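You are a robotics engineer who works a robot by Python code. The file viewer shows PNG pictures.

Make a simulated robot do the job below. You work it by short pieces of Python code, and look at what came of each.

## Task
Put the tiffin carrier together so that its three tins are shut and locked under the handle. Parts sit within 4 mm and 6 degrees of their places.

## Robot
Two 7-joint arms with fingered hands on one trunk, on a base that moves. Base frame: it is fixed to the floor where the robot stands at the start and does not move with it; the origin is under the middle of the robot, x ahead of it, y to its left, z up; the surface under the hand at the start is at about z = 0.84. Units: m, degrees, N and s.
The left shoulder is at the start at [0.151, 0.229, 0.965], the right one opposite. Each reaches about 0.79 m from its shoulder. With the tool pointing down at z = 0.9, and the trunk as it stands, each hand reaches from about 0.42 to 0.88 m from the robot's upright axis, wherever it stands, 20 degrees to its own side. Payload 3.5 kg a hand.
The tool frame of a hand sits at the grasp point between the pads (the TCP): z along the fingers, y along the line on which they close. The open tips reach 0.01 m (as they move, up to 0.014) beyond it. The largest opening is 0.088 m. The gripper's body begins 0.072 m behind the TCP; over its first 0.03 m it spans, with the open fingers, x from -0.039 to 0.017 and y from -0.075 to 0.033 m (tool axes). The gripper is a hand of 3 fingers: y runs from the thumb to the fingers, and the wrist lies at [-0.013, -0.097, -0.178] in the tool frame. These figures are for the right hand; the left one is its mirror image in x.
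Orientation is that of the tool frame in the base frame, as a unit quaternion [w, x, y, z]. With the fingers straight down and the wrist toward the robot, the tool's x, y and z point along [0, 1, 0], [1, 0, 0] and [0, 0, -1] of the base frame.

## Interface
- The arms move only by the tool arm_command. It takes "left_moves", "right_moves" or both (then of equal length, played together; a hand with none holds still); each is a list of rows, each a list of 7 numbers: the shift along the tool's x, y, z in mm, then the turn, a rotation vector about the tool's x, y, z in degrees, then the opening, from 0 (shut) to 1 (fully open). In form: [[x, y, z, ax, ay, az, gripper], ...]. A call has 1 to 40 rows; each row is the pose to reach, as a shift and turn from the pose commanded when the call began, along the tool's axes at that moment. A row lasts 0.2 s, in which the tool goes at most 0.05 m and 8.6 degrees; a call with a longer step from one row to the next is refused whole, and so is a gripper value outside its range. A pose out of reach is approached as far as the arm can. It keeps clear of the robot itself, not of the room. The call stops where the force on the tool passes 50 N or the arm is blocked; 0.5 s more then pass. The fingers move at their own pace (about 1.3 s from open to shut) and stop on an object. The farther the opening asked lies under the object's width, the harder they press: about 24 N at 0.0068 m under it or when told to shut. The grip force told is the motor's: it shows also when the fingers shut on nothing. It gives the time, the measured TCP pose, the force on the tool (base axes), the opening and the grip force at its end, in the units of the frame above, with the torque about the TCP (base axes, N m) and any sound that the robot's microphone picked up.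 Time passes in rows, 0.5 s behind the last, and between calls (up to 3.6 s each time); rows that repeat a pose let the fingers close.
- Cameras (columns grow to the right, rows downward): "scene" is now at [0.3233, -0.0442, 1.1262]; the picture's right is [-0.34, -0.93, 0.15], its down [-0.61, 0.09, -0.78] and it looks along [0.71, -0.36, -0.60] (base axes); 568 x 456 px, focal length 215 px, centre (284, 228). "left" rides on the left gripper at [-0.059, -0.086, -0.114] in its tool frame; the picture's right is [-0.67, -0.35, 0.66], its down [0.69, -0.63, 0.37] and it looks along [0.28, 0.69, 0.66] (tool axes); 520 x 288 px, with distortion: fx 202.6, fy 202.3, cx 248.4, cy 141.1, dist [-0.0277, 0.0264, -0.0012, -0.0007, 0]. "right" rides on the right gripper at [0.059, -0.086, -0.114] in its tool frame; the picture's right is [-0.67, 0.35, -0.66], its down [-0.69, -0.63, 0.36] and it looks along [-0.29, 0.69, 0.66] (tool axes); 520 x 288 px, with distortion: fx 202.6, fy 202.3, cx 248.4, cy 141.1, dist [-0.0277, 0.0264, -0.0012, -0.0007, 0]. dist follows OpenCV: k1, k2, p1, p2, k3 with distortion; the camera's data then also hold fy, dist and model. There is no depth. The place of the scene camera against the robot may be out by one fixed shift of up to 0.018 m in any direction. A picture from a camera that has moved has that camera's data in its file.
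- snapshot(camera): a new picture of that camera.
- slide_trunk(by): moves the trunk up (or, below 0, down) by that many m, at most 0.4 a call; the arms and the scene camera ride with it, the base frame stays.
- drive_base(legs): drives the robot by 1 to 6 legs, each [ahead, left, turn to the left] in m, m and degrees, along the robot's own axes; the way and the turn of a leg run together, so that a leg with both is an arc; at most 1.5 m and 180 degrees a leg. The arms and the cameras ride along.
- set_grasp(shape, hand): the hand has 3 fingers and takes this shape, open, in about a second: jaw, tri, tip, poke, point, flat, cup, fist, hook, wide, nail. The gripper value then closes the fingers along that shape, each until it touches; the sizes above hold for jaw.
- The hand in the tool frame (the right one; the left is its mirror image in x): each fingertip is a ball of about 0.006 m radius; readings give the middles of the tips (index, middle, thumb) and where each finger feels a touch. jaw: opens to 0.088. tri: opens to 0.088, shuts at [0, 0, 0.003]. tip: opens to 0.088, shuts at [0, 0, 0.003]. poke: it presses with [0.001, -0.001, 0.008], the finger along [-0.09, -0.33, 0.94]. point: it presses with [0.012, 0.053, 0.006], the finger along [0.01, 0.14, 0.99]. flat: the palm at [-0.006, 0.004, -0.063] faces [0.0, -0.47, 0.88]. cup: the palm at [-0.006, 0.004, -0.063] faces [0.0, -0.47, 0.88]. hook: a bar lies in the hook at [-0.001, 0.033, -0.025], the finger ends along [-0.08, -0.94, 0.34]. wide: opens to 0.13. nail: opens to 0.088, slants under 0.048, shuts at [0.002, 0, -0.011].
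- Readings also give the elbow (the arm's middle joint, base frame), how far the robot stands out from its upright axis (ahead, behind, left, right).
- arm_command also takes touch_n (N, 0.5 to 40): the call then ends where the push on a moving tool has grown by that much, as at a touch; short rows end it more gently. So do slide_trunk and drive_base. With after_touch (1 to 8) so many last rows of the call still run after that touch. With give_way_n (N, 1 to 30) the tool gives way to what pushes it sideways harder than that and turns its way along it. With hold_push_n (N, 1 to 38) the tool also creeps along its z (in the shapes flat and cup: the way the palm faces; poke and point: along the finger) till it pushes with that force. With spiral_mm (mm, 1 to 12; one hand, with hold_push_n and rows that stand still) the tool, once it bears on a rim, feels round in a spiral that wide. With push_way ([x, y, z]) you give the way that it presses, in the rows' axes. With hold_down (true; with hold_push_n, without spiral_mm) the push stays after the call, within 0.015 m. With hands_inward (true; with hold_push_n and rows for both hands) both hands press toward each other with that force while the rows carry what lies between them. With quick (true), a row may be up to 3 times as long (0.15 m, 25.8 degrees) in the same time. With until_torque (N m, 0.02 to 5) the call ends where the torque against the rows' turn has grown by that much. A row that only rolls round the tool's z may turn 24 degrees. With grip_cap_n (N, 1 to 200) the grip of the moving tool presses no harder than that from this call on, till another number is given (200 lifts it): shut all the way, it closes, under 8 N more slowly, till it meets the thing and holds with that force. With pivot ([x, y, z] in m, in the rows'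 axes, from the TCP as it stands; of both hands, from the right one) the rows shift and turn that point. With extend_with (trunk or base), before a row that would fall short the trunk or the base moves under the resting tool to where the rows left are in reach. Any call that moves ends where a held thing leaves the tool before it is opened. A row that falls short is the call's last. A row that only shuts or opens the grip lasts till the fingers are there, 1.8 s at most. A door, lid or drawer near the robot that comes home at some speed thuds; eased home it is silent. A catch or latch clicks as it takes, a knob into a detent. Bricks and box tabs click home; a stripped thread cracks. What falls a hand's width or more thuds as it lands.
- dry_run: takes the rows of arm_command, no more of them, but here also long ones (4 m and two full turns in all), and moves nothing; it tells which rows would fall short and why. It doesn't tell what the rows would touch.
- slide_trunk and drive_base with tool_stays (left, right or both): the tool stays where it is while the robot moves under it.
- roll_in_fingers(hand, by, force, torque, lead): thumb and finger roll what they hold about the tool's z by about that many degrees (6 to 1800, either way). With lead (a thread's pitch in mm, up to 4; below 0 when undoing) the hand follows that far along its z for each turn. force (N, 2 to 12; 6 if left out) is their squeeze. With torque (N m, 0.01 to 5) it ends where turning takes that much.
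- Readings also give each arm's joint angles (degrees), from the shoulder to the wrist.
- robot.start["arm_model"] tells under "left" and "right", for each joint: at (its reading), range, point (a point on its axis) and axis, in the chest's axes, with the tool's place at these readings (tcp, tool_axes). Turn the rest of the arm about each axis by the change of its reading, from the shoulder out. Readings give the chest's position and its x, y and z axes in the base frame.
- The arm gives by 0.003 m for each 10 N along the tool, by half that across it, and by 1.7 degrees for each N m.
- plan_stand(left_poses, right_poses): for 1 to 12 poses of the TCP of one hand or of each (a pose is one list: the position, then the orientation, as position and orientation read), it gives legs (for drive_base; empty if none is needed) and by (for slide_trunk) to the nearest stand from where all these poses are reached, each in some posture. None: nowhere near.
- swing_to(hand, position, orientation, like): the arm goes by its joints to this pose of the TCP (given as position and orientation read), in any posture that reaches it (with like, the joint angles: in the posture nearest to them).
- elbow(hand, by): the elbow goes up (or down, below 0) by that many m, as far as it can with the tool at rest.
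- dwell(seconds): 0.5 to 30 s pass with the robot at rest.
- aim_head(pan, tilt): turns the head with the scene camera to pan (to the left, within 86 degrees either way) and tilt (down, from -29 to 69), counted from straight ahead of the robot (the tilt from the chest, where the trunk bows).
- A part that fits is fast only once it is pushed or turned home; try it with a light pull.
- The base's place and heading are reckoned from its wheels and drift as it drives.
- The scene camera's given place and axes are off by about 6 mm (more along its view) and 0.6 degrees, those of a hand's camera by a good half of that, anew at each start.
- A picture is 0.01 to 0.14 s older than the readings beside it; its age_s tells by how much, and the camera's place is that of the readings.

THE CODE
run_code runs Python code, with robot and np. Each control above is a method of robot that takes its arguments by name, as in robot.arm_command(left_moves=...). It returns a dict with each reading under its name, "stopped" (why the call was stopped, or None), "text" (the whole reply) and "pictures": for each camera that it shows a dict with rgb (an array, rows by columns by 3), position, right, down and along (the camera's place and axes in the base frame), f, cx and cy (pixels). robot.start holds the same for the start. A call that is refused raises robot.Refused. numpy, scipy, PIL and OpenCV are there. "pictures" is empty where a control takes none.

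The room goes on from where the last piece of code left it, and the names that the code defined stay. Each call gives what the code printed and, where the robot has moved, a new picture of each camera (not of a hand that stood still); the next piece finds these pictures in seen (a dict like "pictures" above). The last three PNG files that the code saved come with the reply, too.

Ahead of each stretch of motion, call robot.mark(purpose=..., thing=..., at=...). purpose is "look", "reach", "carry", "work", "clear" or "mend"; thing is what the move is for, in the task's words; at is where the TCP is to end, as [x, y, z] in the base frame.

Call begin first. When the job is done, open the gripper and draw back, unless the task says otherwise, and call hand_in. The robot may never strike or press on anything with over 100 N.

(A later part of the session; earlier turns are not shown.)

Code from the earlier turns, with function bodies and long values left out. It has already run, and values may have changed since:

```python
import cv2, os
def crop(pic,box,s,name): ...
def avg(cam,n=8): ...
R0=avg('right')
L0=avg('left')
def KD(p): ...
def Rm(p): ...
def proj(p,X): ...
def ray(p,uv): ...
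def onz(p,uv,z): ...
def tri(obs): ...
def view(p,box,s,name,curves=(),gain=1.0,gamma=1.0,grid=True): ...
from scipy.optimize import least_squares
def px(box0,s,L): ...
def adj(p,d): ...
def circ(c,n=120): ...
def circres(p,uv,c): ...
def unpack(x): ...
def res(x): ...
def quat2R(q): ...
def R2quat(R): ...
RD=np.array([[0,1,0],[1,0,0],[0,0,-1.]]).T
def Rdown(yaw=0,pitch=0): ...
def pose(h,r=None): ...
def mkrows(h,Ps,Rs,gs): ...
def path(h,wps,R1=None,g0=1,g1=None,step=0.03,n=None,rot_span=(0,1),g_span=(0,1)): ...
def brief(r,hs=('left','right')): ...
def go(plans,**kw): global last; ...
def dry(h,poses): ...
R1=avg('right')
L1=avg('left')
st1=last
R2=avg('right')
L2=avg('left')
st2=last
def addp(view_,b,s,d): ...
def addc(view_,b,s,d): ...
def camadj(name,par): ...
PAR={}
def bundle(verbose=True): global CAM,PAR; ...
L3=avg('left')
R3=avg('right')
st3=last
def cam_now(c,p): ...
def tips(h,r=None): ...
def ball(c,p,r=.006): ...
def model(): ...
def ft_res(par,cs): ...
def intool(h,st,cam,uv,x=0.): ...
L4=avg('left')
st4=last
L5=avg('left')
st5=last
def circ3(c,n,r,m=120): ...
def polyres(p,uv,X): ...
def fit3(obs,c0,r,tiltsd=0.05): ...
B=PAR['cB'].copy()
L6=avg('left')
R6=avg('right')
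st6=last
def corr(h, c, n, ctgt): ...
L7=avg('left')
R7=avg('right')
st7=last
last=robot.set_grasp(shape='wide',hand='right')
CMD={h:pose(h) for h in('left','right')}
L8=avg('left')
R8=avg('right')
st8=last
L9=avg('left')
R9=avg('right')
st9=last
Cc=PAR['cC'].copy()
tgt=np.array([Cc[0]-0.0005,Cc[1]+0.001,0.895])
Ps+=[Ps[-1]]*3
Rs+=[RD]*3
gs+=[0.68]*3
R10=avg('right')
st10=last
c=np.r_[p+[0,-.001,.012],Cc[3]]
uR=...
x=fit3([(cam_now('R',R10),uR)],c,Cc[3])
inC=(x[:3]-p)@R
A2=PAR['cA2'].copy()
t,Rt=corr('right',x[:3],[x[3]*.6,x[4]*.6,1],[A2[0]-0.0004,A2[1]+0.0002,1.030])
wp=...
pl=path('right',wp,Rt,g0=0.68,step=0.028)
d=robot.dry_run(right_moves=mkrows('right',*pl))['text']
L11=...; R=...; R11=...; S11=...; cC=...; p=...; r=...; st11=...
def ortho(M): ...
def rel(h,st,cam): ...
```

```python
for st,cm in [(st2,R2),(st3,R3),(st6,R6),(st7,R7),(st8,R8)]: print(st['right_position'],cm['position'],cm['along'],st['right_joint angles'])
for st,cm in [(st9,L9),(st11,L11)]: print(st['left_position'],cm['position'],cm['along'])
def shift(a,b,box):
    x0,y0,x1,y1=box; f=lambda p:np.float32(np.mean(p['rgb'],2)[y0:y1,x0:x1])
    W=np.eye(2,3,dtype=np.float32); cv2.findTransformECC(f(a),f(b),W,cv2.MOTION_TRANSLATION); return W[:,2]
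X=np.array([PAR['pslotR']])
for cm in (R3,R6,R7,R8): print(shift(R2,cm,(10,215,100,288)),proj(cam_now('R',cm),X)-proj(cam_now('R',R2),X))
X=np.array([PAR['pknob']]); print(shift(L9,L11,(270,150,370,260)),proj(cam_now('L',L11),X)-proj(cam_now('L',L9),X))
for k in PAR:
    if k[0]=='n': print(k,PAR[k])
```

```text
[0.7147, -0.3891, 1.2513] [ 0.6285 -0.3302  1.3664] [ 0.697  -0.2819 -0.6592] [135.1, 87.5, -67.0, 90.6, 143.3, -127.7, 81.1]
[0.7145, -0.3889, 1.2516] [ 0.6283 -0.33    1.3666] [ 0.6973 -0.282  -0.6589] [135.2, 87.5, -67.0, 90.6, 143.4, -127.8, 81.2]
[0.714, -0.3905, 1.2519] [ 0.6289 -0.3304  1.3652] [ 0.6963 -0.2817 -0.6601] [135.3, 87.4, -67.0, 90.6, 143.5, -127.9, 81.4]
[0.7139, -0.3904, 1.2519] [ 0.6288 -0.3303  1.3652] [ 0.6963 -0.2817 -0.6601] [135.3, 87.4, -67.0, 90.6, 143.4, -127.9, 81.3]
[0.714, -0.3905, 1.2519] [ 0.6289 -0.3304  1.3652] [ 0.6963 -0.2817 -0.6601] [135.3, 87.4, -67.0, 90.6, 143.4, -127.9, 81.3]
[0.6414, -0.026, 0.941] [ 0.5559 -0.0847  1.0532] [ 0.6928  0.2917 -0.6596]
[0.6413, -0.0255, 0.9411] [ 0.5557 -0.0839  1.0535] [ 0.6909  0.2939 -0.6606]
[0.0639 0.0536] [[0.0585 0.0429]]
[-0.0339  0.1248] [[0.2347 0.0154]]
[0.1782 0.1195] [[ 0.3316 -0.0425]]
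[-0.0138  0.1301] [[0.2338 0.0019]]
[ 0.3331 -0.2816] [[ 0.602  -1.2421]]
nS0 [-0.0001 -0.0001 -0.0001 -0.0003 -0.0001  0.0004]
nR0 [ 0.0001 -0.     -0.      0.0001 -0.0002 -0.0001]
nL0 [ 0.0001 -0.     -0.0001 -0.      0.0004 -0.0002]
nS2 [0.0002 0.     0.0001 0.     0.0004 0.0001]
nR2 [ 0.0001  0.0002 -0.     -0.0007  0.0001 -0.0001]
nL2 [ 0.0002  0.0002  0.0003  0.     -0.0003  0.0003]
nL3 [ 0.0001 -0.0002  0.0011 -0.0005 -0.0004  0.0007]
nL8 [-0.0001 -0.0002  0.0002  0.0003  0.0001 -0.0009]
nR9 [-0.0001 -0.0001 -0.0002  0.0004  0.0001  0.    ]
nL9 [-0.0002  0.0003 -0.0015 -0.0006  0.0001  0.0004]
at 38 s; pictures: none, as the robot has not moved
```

```python
def refine(cam,cobs=(),pobs=(),sp=0.0008,sr=0.12):
    def f(d):
        q=adj(cam,d); r=[d[:3]/sp,d[3:]/np.radians(sr)]
        for c,u in cobs: r.append(circres(q,u,c)/.5/max(1,np.sqrt(len(u)/8)))
        for X,u in pobs: r.append((proj(q,X)[0]-u)/.7)
        return np.concatenate(r)
    s=least_squares(f,np.zeros(6),x_scale=.001); print('refine',s.x,'cost',round(s.cost,1)); return adj(cam,s.x)
b=(90,60)
uA=px(b,5,[(330,500),(290,555),(262,630),(252,720),(262,820),(300,910),(360,982),(445,408)])
cr=refine(cam_now('R',R11),[(PAR['cA2'],uA)],[(PAR['ptipL'],px(b,5,[(512,168)])[0]),(PAR['ptipR'],px(b,5,[(1170,892)])[0])])
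uR=px(b,5,[(800,328),(700,303),(620,318),(552,372),(500,462),(480,580),(490,710),(532,820),(990,830),(948,922),(868,977),(780,997)])
uAs=px((200,120),8,[(404,585),(425,645),(497,708),(600,740),(720,735),(800,700),(850,635)])
cs=refine(cam_now('S',S11),[(PAR['cA2'],uAs)])
uS=px((200,120),8,[(510,212),(440,252),(408,320),(430,385),(490,432),(570,462),(630,470),(770,457),(850,410),(882,345),(850,278),(780,232),(720,213)])
x=fit3([(cr,uR)],cC,Cc[3]);x=fit3([(cs,uS)],cC,Cc[3]);x=fit3([(cr,uR),(cs,uS)],cC,Cc[3]); print(PAR['cA2'],PAR['cB'])
view(cr,(90,60,350,288),5,'a.png',[circ3(x[:3],[x[3],x[4],1],Cc[3]),(circ(A2),(0,255,0)),np.array([PAR['ptipL'],PAR['ptipR']])],gamma=0.6)
```

```text
refine [-0.0005 -0.0009  0.0007 -0.0012  0.     -0.0002] cost 71.3
refine [-0.0002  0.0001 -0.     -0.0001 -0.0006 -0.0002] cost 0.2
centre [ 0.7488 -0.1783  1.0294] tilt deg [-0.5704 -0.2648] rms px 0.407701815050784
centre [ 0.7487 -0.1765  1.0304] tilt deg [ 0.079  -0.1954] rms px 0.18631448659009242
centre [ 0.7486 -0.1779  1.0299] tilt deg [-0.0313 -0.3783] rms px 0.5069483692198021
[ 0.7482 -0.1771  0.9609  0.0542] [ 0.7473 -0.1767  0.9082  0.0592]
at 38 s; pictures: a.png
```

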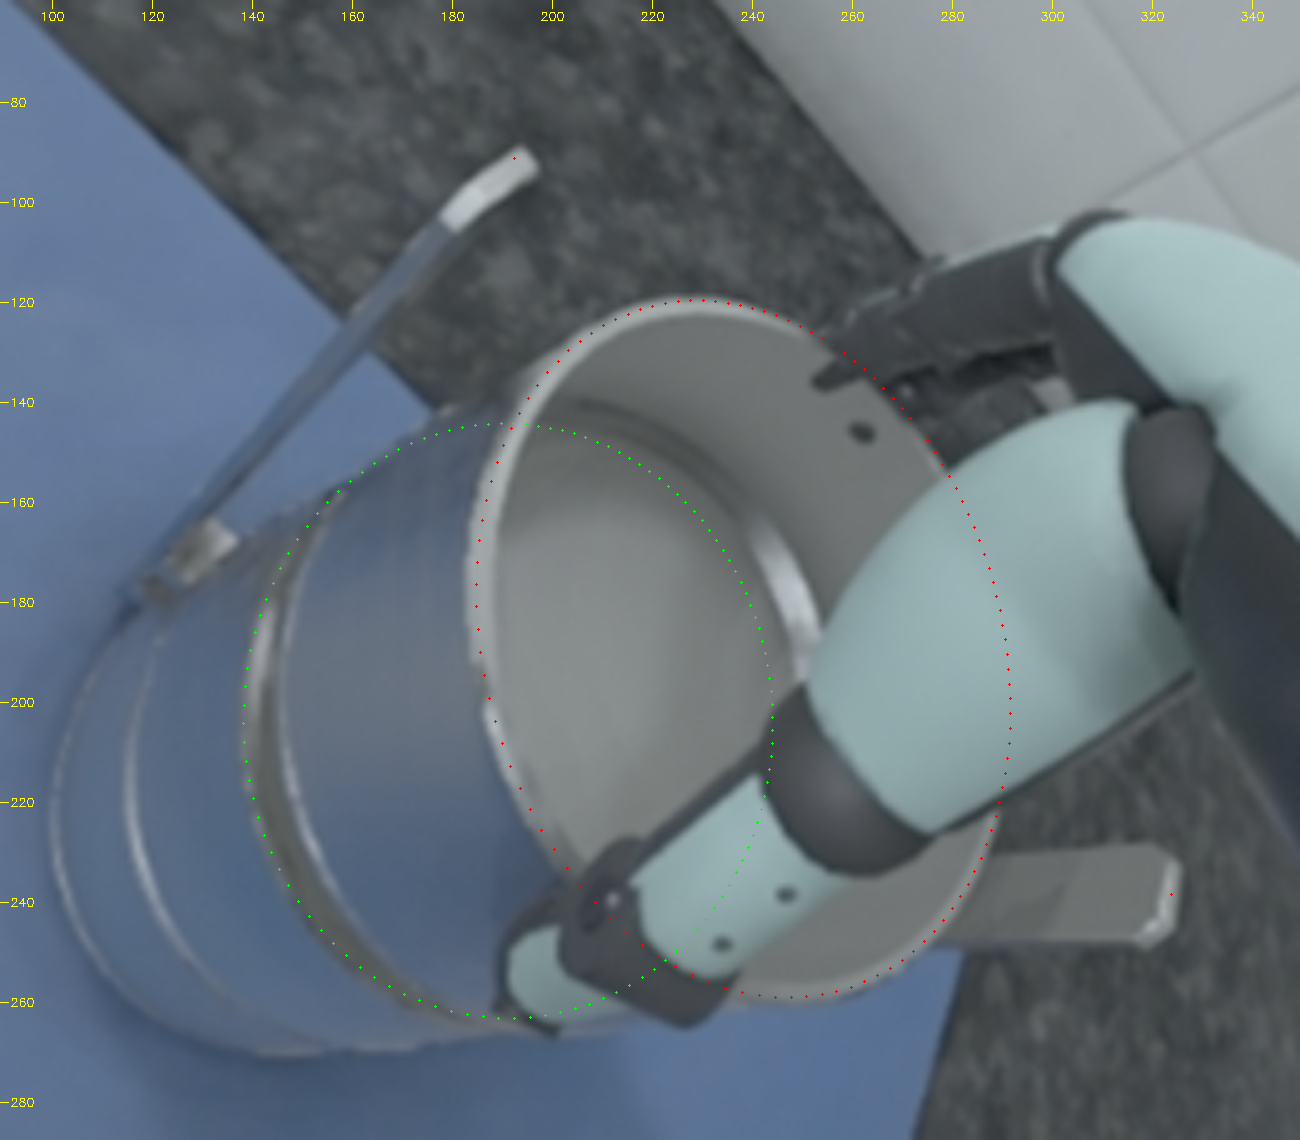

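```python
CMD['right']=pose('right'); p,R=CMD['right']
p1=p+[-0.0006,0.0007,0]
Ps=[p1-[0,0,z] for z in (0.004,0.008,0.011,0.014,0.017,0.020,0.023)]
r=go({'right':(Ps,[R]*7,[0.68]*7)},touch_n=4)
S12=avg('scene');L12=avg('left');R12=avg('right');st12=last
cC2=np.r_[A2[:2],1.0136,Cc[3]]
view(cam_now('R',R12),(90,50,350,288),5,'a.png',[circ(cC2),(circ(A2),(0,255,0))],gamma=0.6)
view(cam_now('S',S12),(200,120,360,270),8,'b.png',[circ(cC2),(circ(A2),(0,255,0))],gamma=0.6)
```

```text
t 39.6 stopped: stopped in row 7 (right hand): the force on the tool changed by as much as was asked; the commanded pose now lies on the row's line, as far along as the tool got
   right_position: [0.7511, -0.1719, 1.0052]
   right_orientation: [0.0, 0.707, 0.707, -0.001]
   right_contact_force: [-0.2, -0.2, -0.3]
   right_ft_torque: [-0.01, -0.06, 0.02]
   right_finger_gap: 0.0953
   right_grasp_force: 15.8
   right_shape: wide
   right_fingertips: [[0.0047, 0.0512, 0.0008], [-0.0091, 0.053, 0.0015], [-0.0005, -0.0546, -0.0008]]
   right_touch: [[0.0048, 0.0477, -0.0083], [-0.0096, 0.0506, 0.0017], [-0.0002, -0.0509, -0.007]]
   right_joint angles: [116.5, 62.8, -76.8, 117.9, 105.8, -100.2, 114.0]
   right_elbow: [0.5779, -0.4621, 1.1844]
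   right joints allow a turn about the tool's z of: [80.0, -120.0]
   trunk travel left (down, up): [-0.146, 0.308]
   robot x, y, heading: [0.2309, -0.076, -0.0]
   chest position: [0.2803, -0.0774, 1.0626]
   head pan, tilt: [-13.9, 36.1]
   stopped in row 7 (right hand): the force on the tool changed by as much as was asked; the commanded pose now lies on the row's line, as far along as the tool got
at 40 s; pictures: scene, right, a.png, b.png
```

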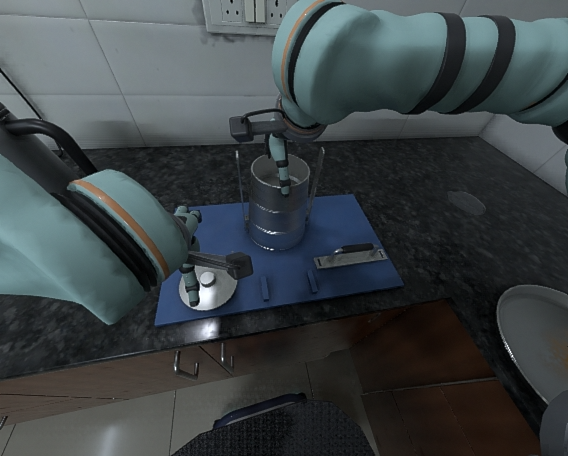

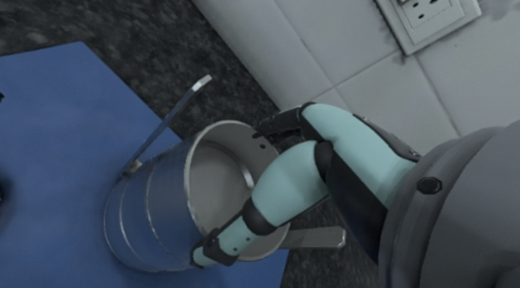

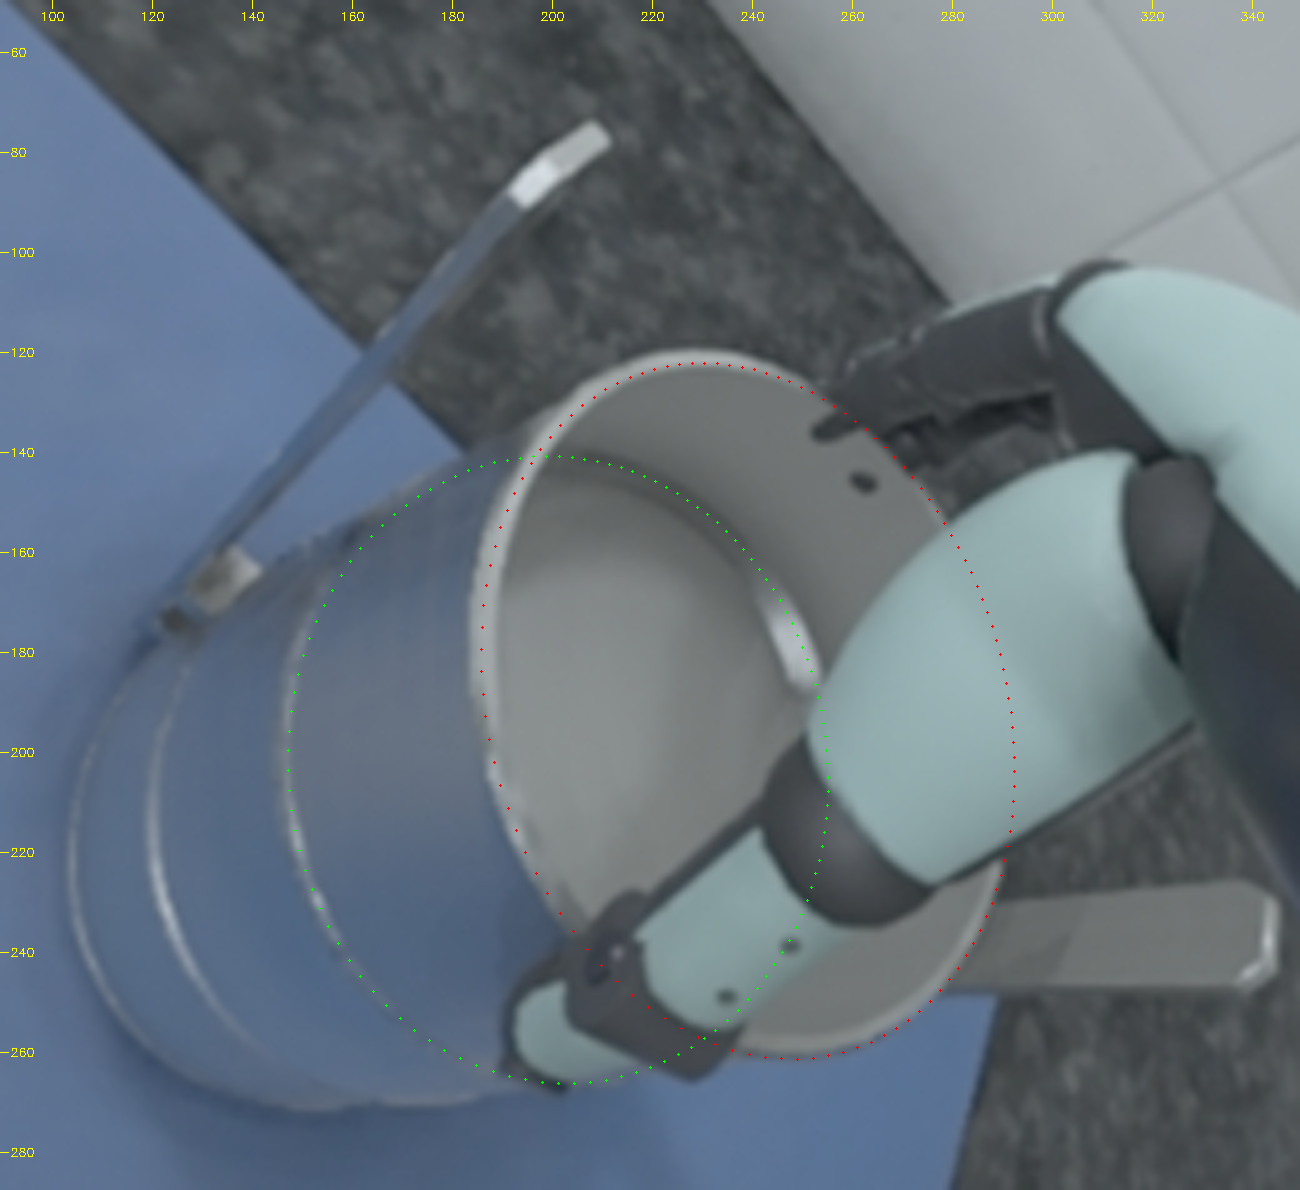

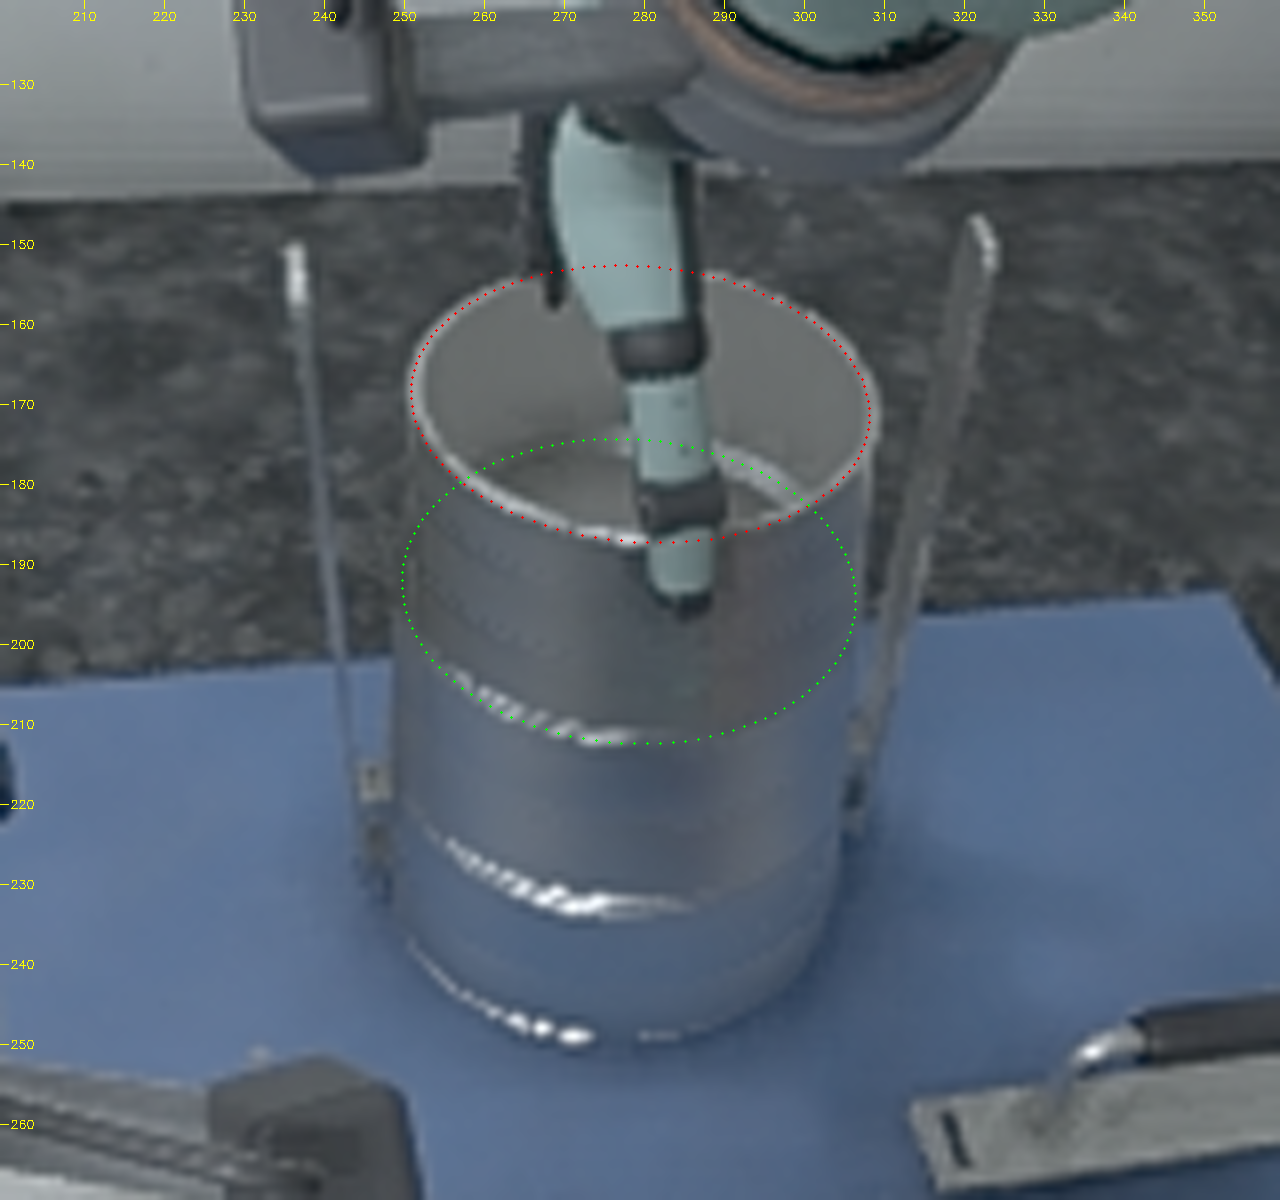

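```python
cl=CAM['L9']; K=PAR['pknob']
u=px((220,0),5,[(354,975),(372,928),(412,912),(455,930),(469,975),(452,1025),(415,1044),(372,1025)])
s=least_squares(lambda r:circres(cl,u,np.r_[K,r[0]]),[.011],x_scale=.001); rk_=s.x[0]; print('knob r',rk_)
u=px((220,0),5,[(490,945),(503,990),(490,1030),(445,1053)])
s=least_squares(lambda z:circres(cl,u,np.r_[K[:2],z[0],rk_]),[.865],x_scale=.001); print('knob base z',s.x,s.fun)
# sleeve ends
eL=tri([(CAM['S2'],px((150,140),6,[(1148,665)])[0]),(CAM['L0'],px((360,0),8,[(700,142)])[0]),(CAM['R2'],px((0,90),7,[(152,990)])[0])]);print(eL)
eR=tri([(CAM['S2'],px((150,140),6,[(1328,641)])[0]),(CAM['R0'],px((110,0),6,[(537,982)])[0]),(CAM['R2'],px((0,90),7,[(410,1143)])[0])]);print(eR)
print(onz(CAM['R2'],px((0,90),7,[(310,1020),(255,1098)]),eL[0][2]))
print(onz(CAM['R2'],px((0,90),7,[(632,1198),(525,1312),(25,817),(584,1199),(511,1273)]),PAR['pslotR'][2]))
```

```text
knob r 0.012165598144376984
knob base z [0.8621] [-0.7603  0.0657  0.1945  0.2778]
(array([ 0.638 , -0.2829,  0.8927]), [array([0.1, 0.2]), array([ 0.9, -0.4]), array([ 0.3, -1. ])])
(array([ 0.6329, -0.3434,  0.8973]), [array([-0.5, -0. ]), array([ 0.3, -0.1]), array([-0.3,  0.8])])
[[ 0.6438 -0.3091  0.8927]
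 [ 0.6294 -0.3139  0.8927]]
[[ 0.6445 -0.3928  0.8556]
 [ 0.618  -0.3916  0.8556]
 [ 0.6535 -0.2346  0.8556]
 [ 0.6401 -0.3838  0.8556]
 [ 0.6227 -0.3828  0.8556]]
at 40 s; pictures: none, as the robot has not moved
```

```python
robot.mark(purpose='clear',thing='top tin',at=[0.751,-0.172,1.045])
p,R=pose('right'); CMD['right']=(p,R)
r=go({'right':([p,p+[0,0,.004],p+[0,0,.016],p+[0,0,.036]],[R]*4,[1,1,1,1])})
S13=avg('scene');R13=avg('right');st13=last
H=(PAR['pslotL']+PAR['pslotR'])/2; dH=PAR['pslotL']-PAR['pslotR']; yawH=-np.degrees(np.arctan2(dH[0],dH[1])); print(H,yawH)
lid=PAR['clid']; kt=np.array([(K[0]+lid[0])/2,(K[1]+lid[1])/2-0.001,0.8725])
robot.mark(purpose='reach',thing='lid',at=list(kt))
CMD={h:pose(h) for h in('left','right')}
pr=path('right',[[0.742,-0.178,1.075],[0.71,-0.215,1.09],[0.66,-0.285,1.06],[H[0],H[1],0.99],[H[0],H[1],0.945]],Rdown(yawH),g0=1,g1=0.36,step=0.035,g_span=(.15,.9))
pl=path('left',[[kt[0],kt[1],0.90],kt],RD,g0=1,g1=0.33,n=len(pr[0]),g_span=(0,.7))
print(len(pr[0]))
r=go({'left':pl,'right':pr})
S14=avg('scene');R14=avg('right');L14=avg('left');st14=last
cl=cam_now('L',L14)
view(cl,(180,80,400,288),6,'a.png',[circ(np.r_[K,rk_],40),circ(lid)]+[(ball(t,cl),(0,255,0)) for t in tips('left')],gamma=0.7)
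view(cam_now('R',R14),(60,60,340,288),5,'b.png',model(),gamma=0.7)
view(cam_now('R',R13),(90,50,350,288),5,'c.png',[circ(cC2),(circ(A2),(0,255,0))],gamma=0.6)
```

```text
t 42.2 stopped: None
   right_position: [0.7517, -0.1718, 1.0407]
   right_orientation: [-0.001, 0.707, 0.707, -0.001]
   right_contact_force: [0.1, 0.0, -0.7]
   right_ft_torque: [0.03, 0.01, -0.05]
   right_finger_gap: 0.13
   right_grasp_force: 0.2
   right_shape: wide
   right_fingertips: [[0.0051, 0.0706, -0.0129], [-0.0083, 0.0711, -0.0115], [0.0002, -0.0707, -0.0127]]
   right_joint angles: [120.6, 63.1, -75.7, 114.6, 111.6, -102.5, 111.8]
   right_elbow: [0.5687, -0.4617, 1.2013]
   right joints allow a turn about the tool's z of: [80.0, -110.0]
   trunk travel left (down, up): [-0.146, 0.308]
   robot x, y, heading: [0.2309, -0.076, -0.0]
   chest position: [0.2803, -0.0774, 1.0626]
   head pan, tilt: [-13.9, 36.1]
[ 0.6355 -0.3129  0.8556] -3.4120868945545815
12
t 45.7 stopped: None
   left_position: [0.6405, -0.027, 0.8806]
   left_orientation: [-0.001, 0.708, 0.706, -0.001]
   left_contact_force: [0.1, 0.3, 0.3]
   left_ft_torque: [0.01, 0.0, 0.01]
   left_finger_gap: 0.0423
   left_grasp_force: 0.0
   left_shape: wide
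   left_fingertips: [[-0.0049, 0.0276, 0.0039], [0.0093, 0.0282, 0.0044], [0.0, -0.0282, 0.0024]]
   left_joint angles: [127.3, 46.8, -103.9, 138.4, 87.8, -91.1, 152.4]
   left_elbow: [0.6011, 0.2258, 1.2086]
   right_position: [0.6355, -0.3137, 1.0036]
   right_orientation: [0.0, 0.725, 0.689, -0.001]
   right_contact_force: [-0.1, 0.4, 0.3]
   right_ft_torque: [0.01, 0.0, 0.0]
   right_finger_gap: 0.0482
   right_grasp_force: 8.9
   right_shape: wide
   right_fingertips: [[0.0045, 0.0288, 0.0028], [-0.0091, 0.0303, 0.003], [0.0003, -0.0298, 0.0021]]
   right_joint angles: [63.2, 76.6, -8.5, 144.4, 133.2, -139.6, 127.6]
   right_elbow: [0.4922, -0.5705, 1.0525]
   right hand out of reach, approached as far as the arm can: row 10 (row 10: joint 4 at its end (1 is at the shoulder); short by 0.025 m and 0.0 degrees)
   left joints allow a turn about the tool's z of: [70.0, -20.0]
   right joints allow a turn about the tool's z of: [0.0, -100.0]
   trunk travel left (down, up): [-0.146, 0.308]
   robot x, y, heading: [0.231, -0.076, -0.0]
   chest position: [0.28, -0.0767, 1.0616]
   head pan, tilt: [-13.9, 36.1]
at 46 s; pictures: scene, right, left, a.png, b.png, c.png
```

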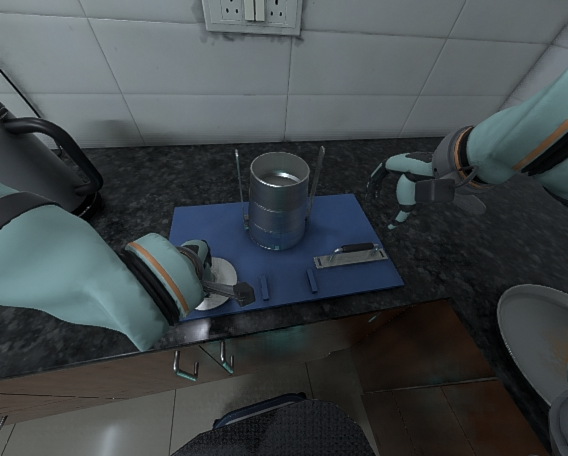

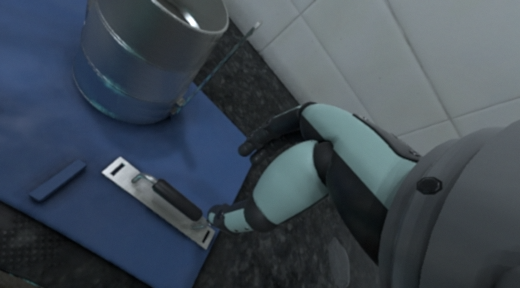

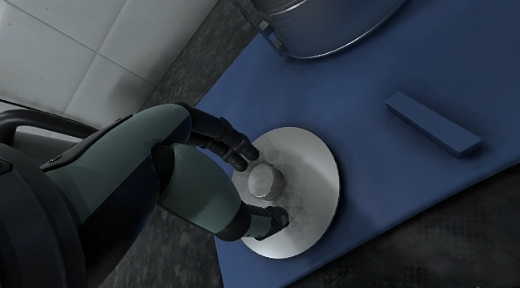

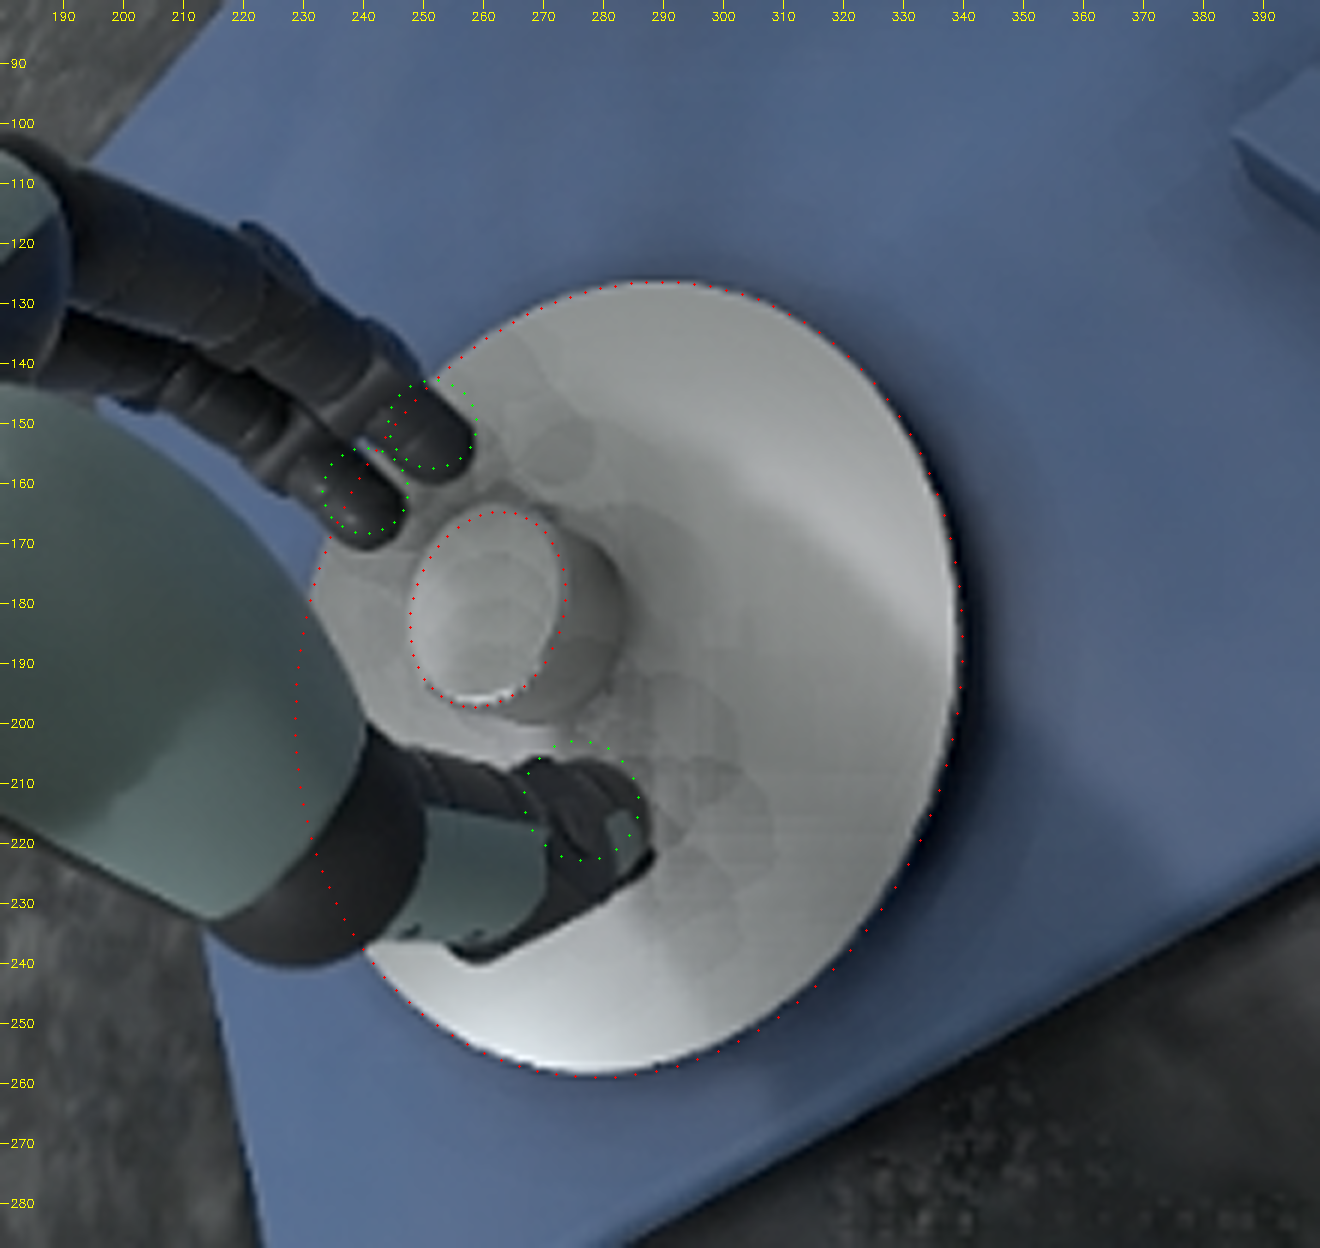

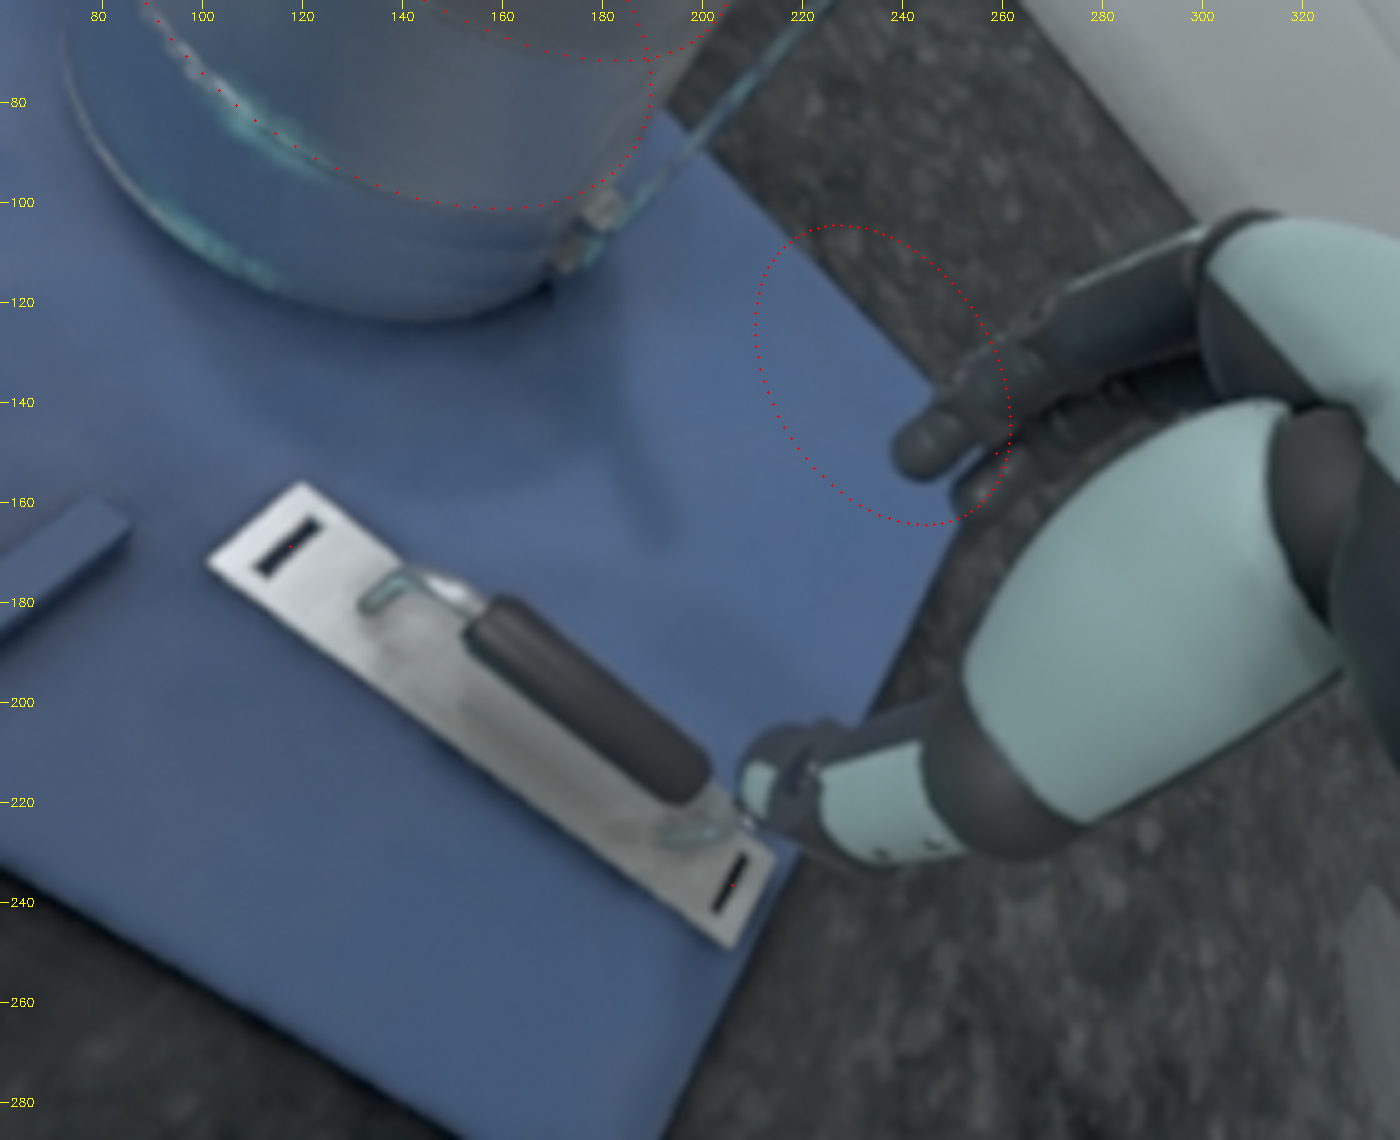

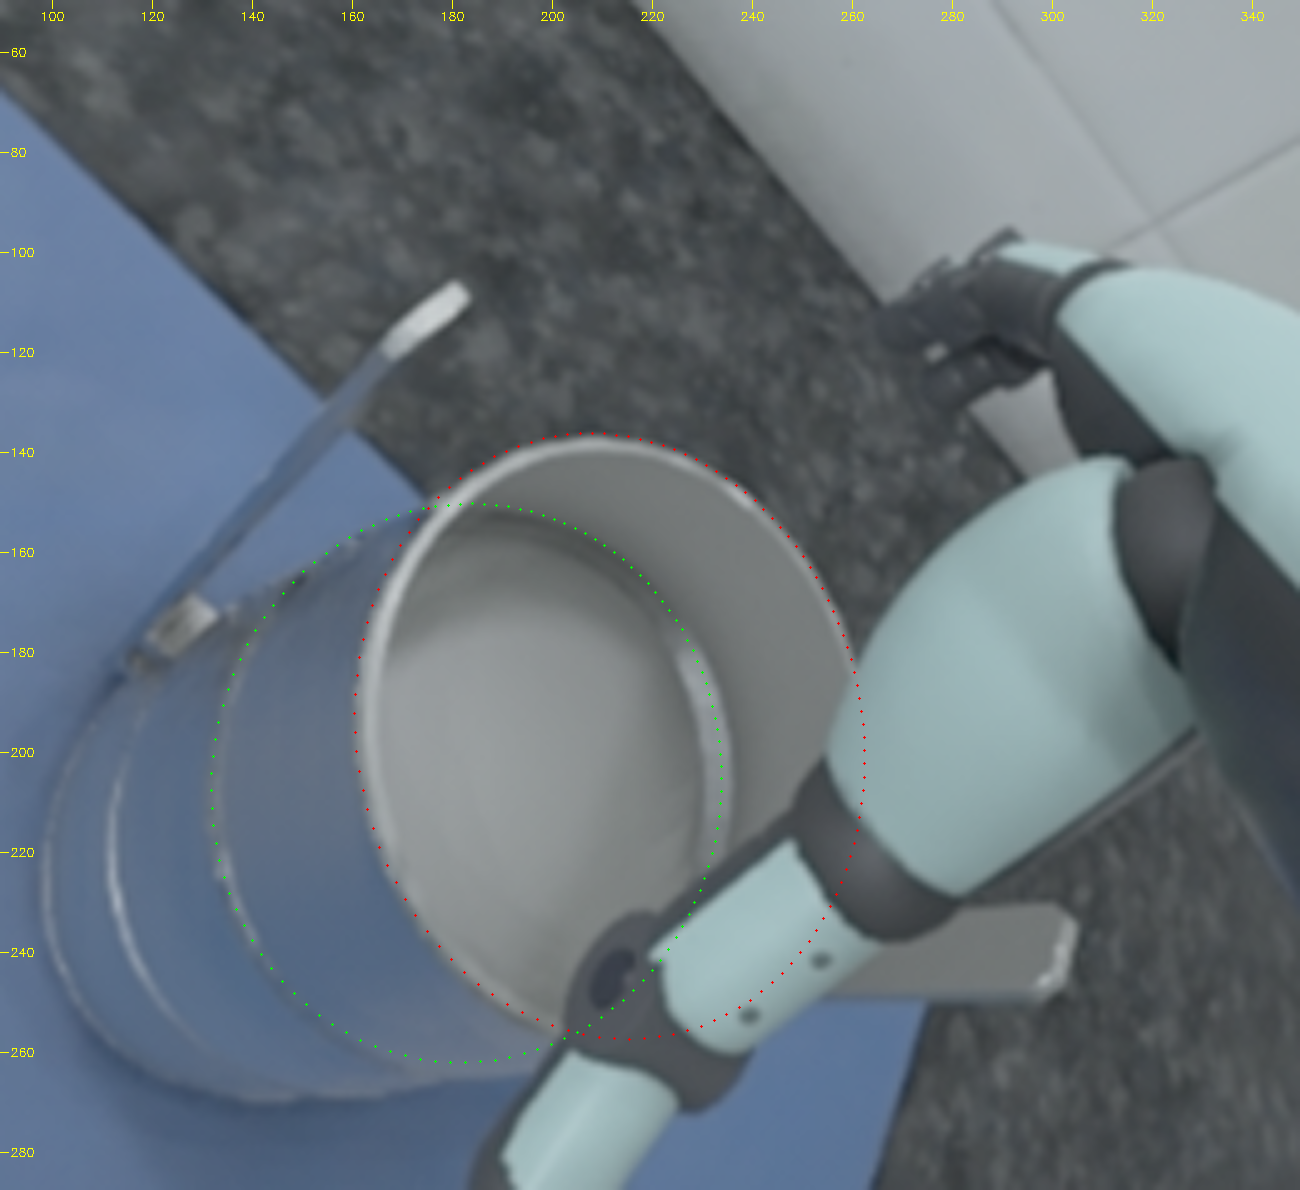

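```python
CMD={h:pose(h) for h in('left','right')}
kt=np.array([0.641,-0.0268,0.8735])
robot.mark(purpose='reach',thing='lid',at=list(kt))
Ps,Rs,gs=path('left',[kt],RD,g0=0.33,g1=0.27,n=2)
Ps+=[Ps[-1]]*3;Rs+=[RD]*3;gs+=[0.1]*3
d=robot.dry_run(left_moves=mkrows('left',Ps,Rs,gs))['text']; print(d)
r=go({'left':(Ps,Rs,gs)},grip_cap_n=14)
if len(r.get('left_touch',[]))==3 and 0.017<r['left_finger_gap']<0.028:
    robot.mark(purpose='carry',thing='lid',at=[0.748,-0.177,1.03])
    r=go({'left':path('left',[kt+[0,0,0.025]],RD,g0=0.1,n=4)})
S15=avg('scene');L15=avg('left');st15=last
p,R=pose('left'); cl=cam_now('L',L15); c=np.r_[p+[0,0.001,-0.0156],lid[3]]
view(cl,(180,80,400,288),6,'a.png',[circ(c)],gamma=0.7)
```

```text
every row is in reach
left fingertips at the last pose, as now bent (base frame): [[0.669, -0.031, 0.87], [0.67, -0.017, 0.869], [0.614, -0.026, 0.87]]
t 47.8 stopped: None
   left_position: [0.6426, -0.0262, 0.8725]
   left_orientation: [-0.001, 0.708, 0.706, -0.001]
   left_contact_force: [-0.3, -0.9, 0.3]
   left_mean force: [0.35, -0.44, 1.66]
   left_ft_torque: [-0.02, -0.06, -0.02]
   left_finger_gap: 0.0202
   left_grasp_force: 13.7
   left_shape: wide
   left_fingertips: [[-0.0052, 0.0166, 0.0028], [0.01, 0.0145, 0.0036], [0.0003, -0.0164, 0.002]]
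   left_touch: [[-0.0046, 0.0139, 0.0039], [0.0083, 0.011, 0.0032], [-0.0001, -0.0122, 0.0023]]
   left_joint angles: [126.3, 46.3, -104.4, 138.1, 86.5, -91.2, 153.0]
   left_elbow: [0.6037, 0.2233, 1.2025]
   left joints allow a turn about the tool's z of: [70.0, -20.0]
   trunk travel left (down, up): [-0.146, 0.308]
   robot x, y, heading: [0.2309, -0.076, -0.0]
   chest position: [0.2801, -0.0769, 1.0616]
   head pan, tilt: [-13.9, 36.1]
t 48.9 stopped: None
   left_position: [0.6413, -0.0251, 0.898]
   left_orientation: [-0.001, 0.707, 0.707, -0.001]
   left_contact_force: [-0.1, 0.2, -0.5]
   left_ft_torque: [0.03, -0.01, 0.01]
   left_finger_gap: 0.02
   left_grasp_force: 14.0
   left_shape: wide
   left_fingertips: [[-0.0052, 0.0166, 0.0028], [0.0088, 0.0143, 0.0031], [0.0003, -0.0164, 0.002]]
   left_touch: [[-0.0042, 0.0131, 0.0029], [0.0067, 0.0117, 0.0034], [-0.001, -0.0122, 0.0026]]
   left_joint angles: [129.7, 48.7, -102.5, 138.4, 91.1, -90.4, 149.8]
   left_elbow: [0.5939, 0.2295, 1.2219]
   left joints allow a turn about the tool's z of: [160.0, -70.0]
   trunk travel left (down, up): [-0.146, 0.308]
   robot x, y, heading: [0.2309, -0.076, -0.0]
   chest position: [0.2802, -0.0768, 1.0616]
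   head pan, tilt: [-13.9, 36.1]
at 49 s; pictures: scene, left, a.png
```

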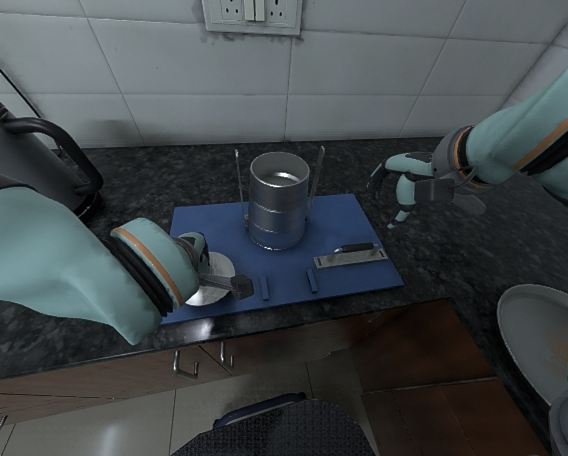

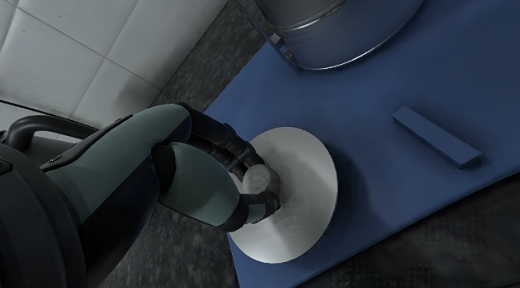

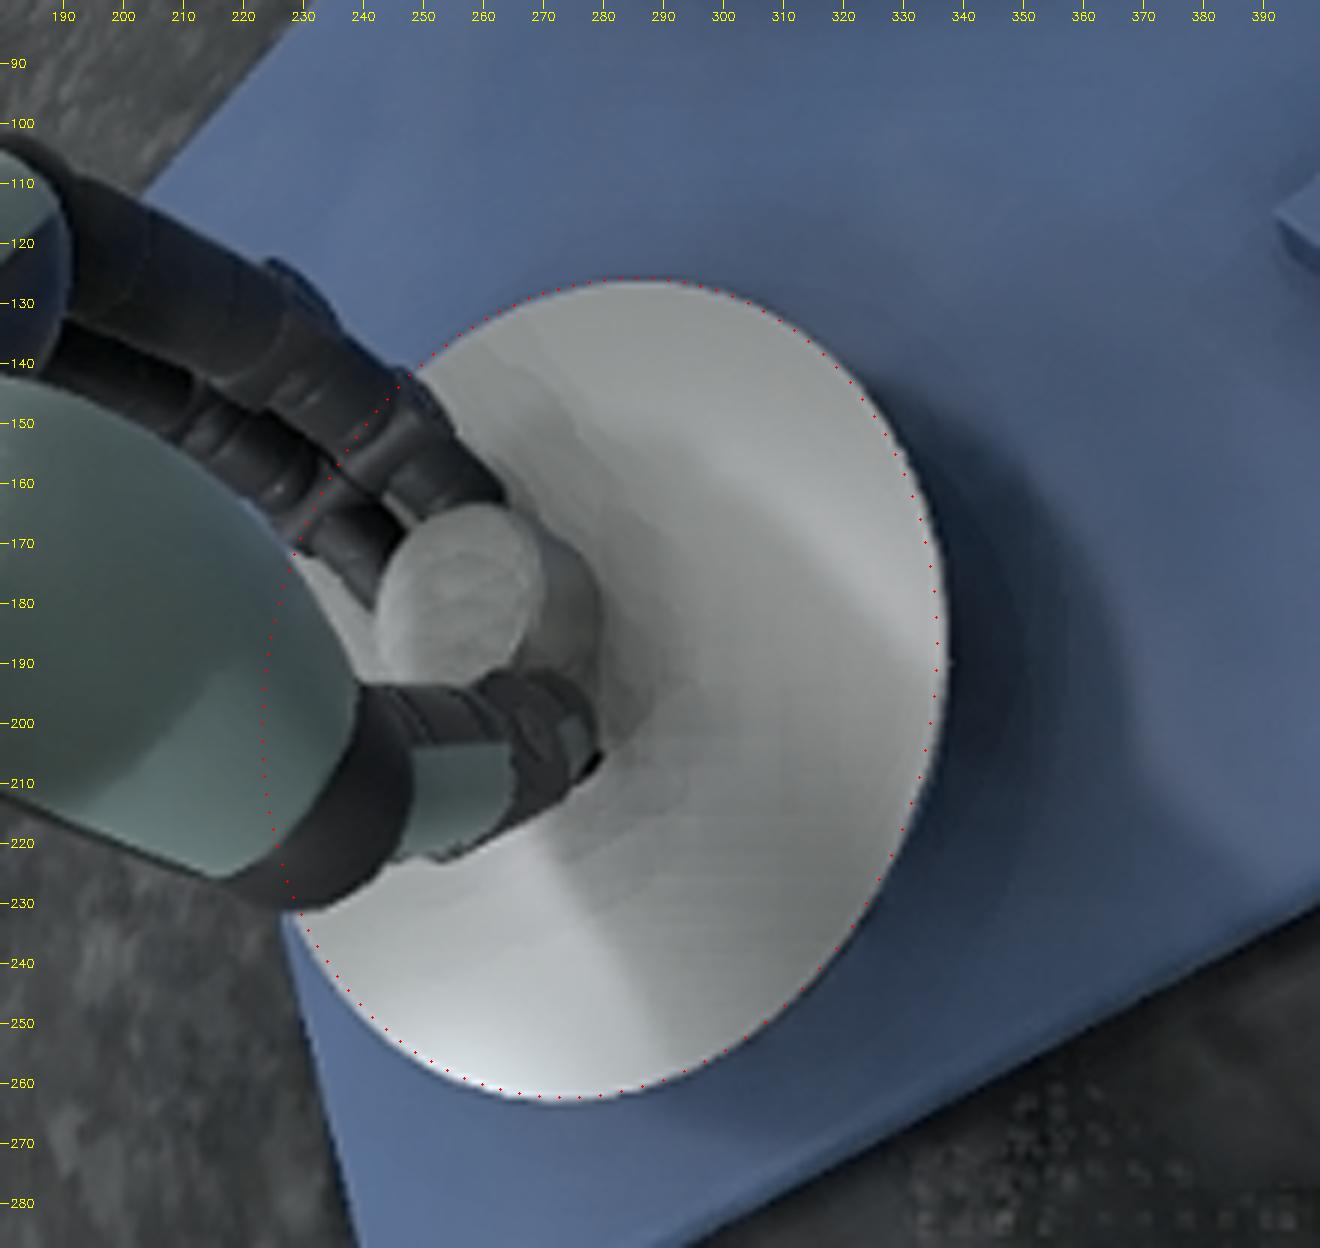

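```python
uL=px((180,80),6,[(430,365),(520,305),(640,281),(760,312),(860,400),(925,520),(947,650),(925,790),(850,935),(740,1045),(640,1094),(560,1102),(440,1070),(350,1000),(298,920)])
x=fit3([(cl,uL)],c,lid[3]); p,R=pose('left',st15); inL=(x[:3]-p)@R; print(inL)
CMD['left']=pose('left')
t=np.array([0.7484,-0.1774,1.050])
robot.mark(purpose='carry',thing='lid',at=[t[0],t[1],1.031])
wp=[[0.652,-0.03,0.98],[0.68,-0.05,1.07],[0.715,-0.10,1.10],[0.742,-0.16,1.095],[t[0],t[1],1.072],t]
pl=path('left',wp,RD,g0=0.1,step=0.03); print(len(pl[0]))
# clearance of the lid from the left upright and the stack
for P in pl[0]:
    zb=P[2]-0.024
    print(np.round(P,3), 'upright',round(np.linalg.norm(P[:2]-PAR['ptipL'][:2])-0.052-0.007,3) if zb<1.052 else 'over','stack',round(np.linalg.norm(P[:2]-B[:2])-0.052-0.06,3) if zb<1.018 else 'over')
d=robot.dry_run(left_moves=mkrows('left',*pl))['text']; print(d)
```

```text
centre [ 0.6409 -0.0241  0.8822] tilt deg [-0.1138 -1.221 ] rms px 0.3368790529089305
[ 0.001  -0.0004  0.0158]
17
[ 0.642 -0.025  0.908] upright 0.08 stack 0.072
[ 0.643 -0.026  0.921] upright 0.079 stack 0.071
[ 0.645 -0.027  0.939] upright 0.076 stack 0.069
[ 0.648 -0.028  0.959] upright 0.073 stack 0.066
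[ 0.652 -0.03   0.983] upright 0.068 stack 0.062
[ 0.658 -0.033  1.008] upright 0.062 stack 0.056
[ 0.665 -0.038  1.035] upright 0.053 stack 0.048
[ 0.675 -0.046  1.062] upright 0.041 stack over
[ 0.69  -0.061  1.083] upright over stack over
[ 0.704 -0.082  1.096] upright over stack over
[ 0.718 -0.106  1.1  ] upright over stack over
[ 0.73  -0.13   1.099] upright over stack over
[ 0.739 -0.152  1.096] upright over stack over
[ 0.746 -0.169  1.088] upright over stack over
[ 0.748 -0.177  1.073] upright 0.012 stack over
[ 0.748 -0.177  1.06 ] upright 0.012 stack over
[ 0.748 -0.177  1.05 ] upright 0.012 stack over
every row is in reach
left fingertips at the last pose, as now bent (base frame): [[0.764, -0.183, 1.048], [0.763, -0.169, 1.048], [0.732, -0.178, 1.048]]
at 49 s; pictures: scene
```

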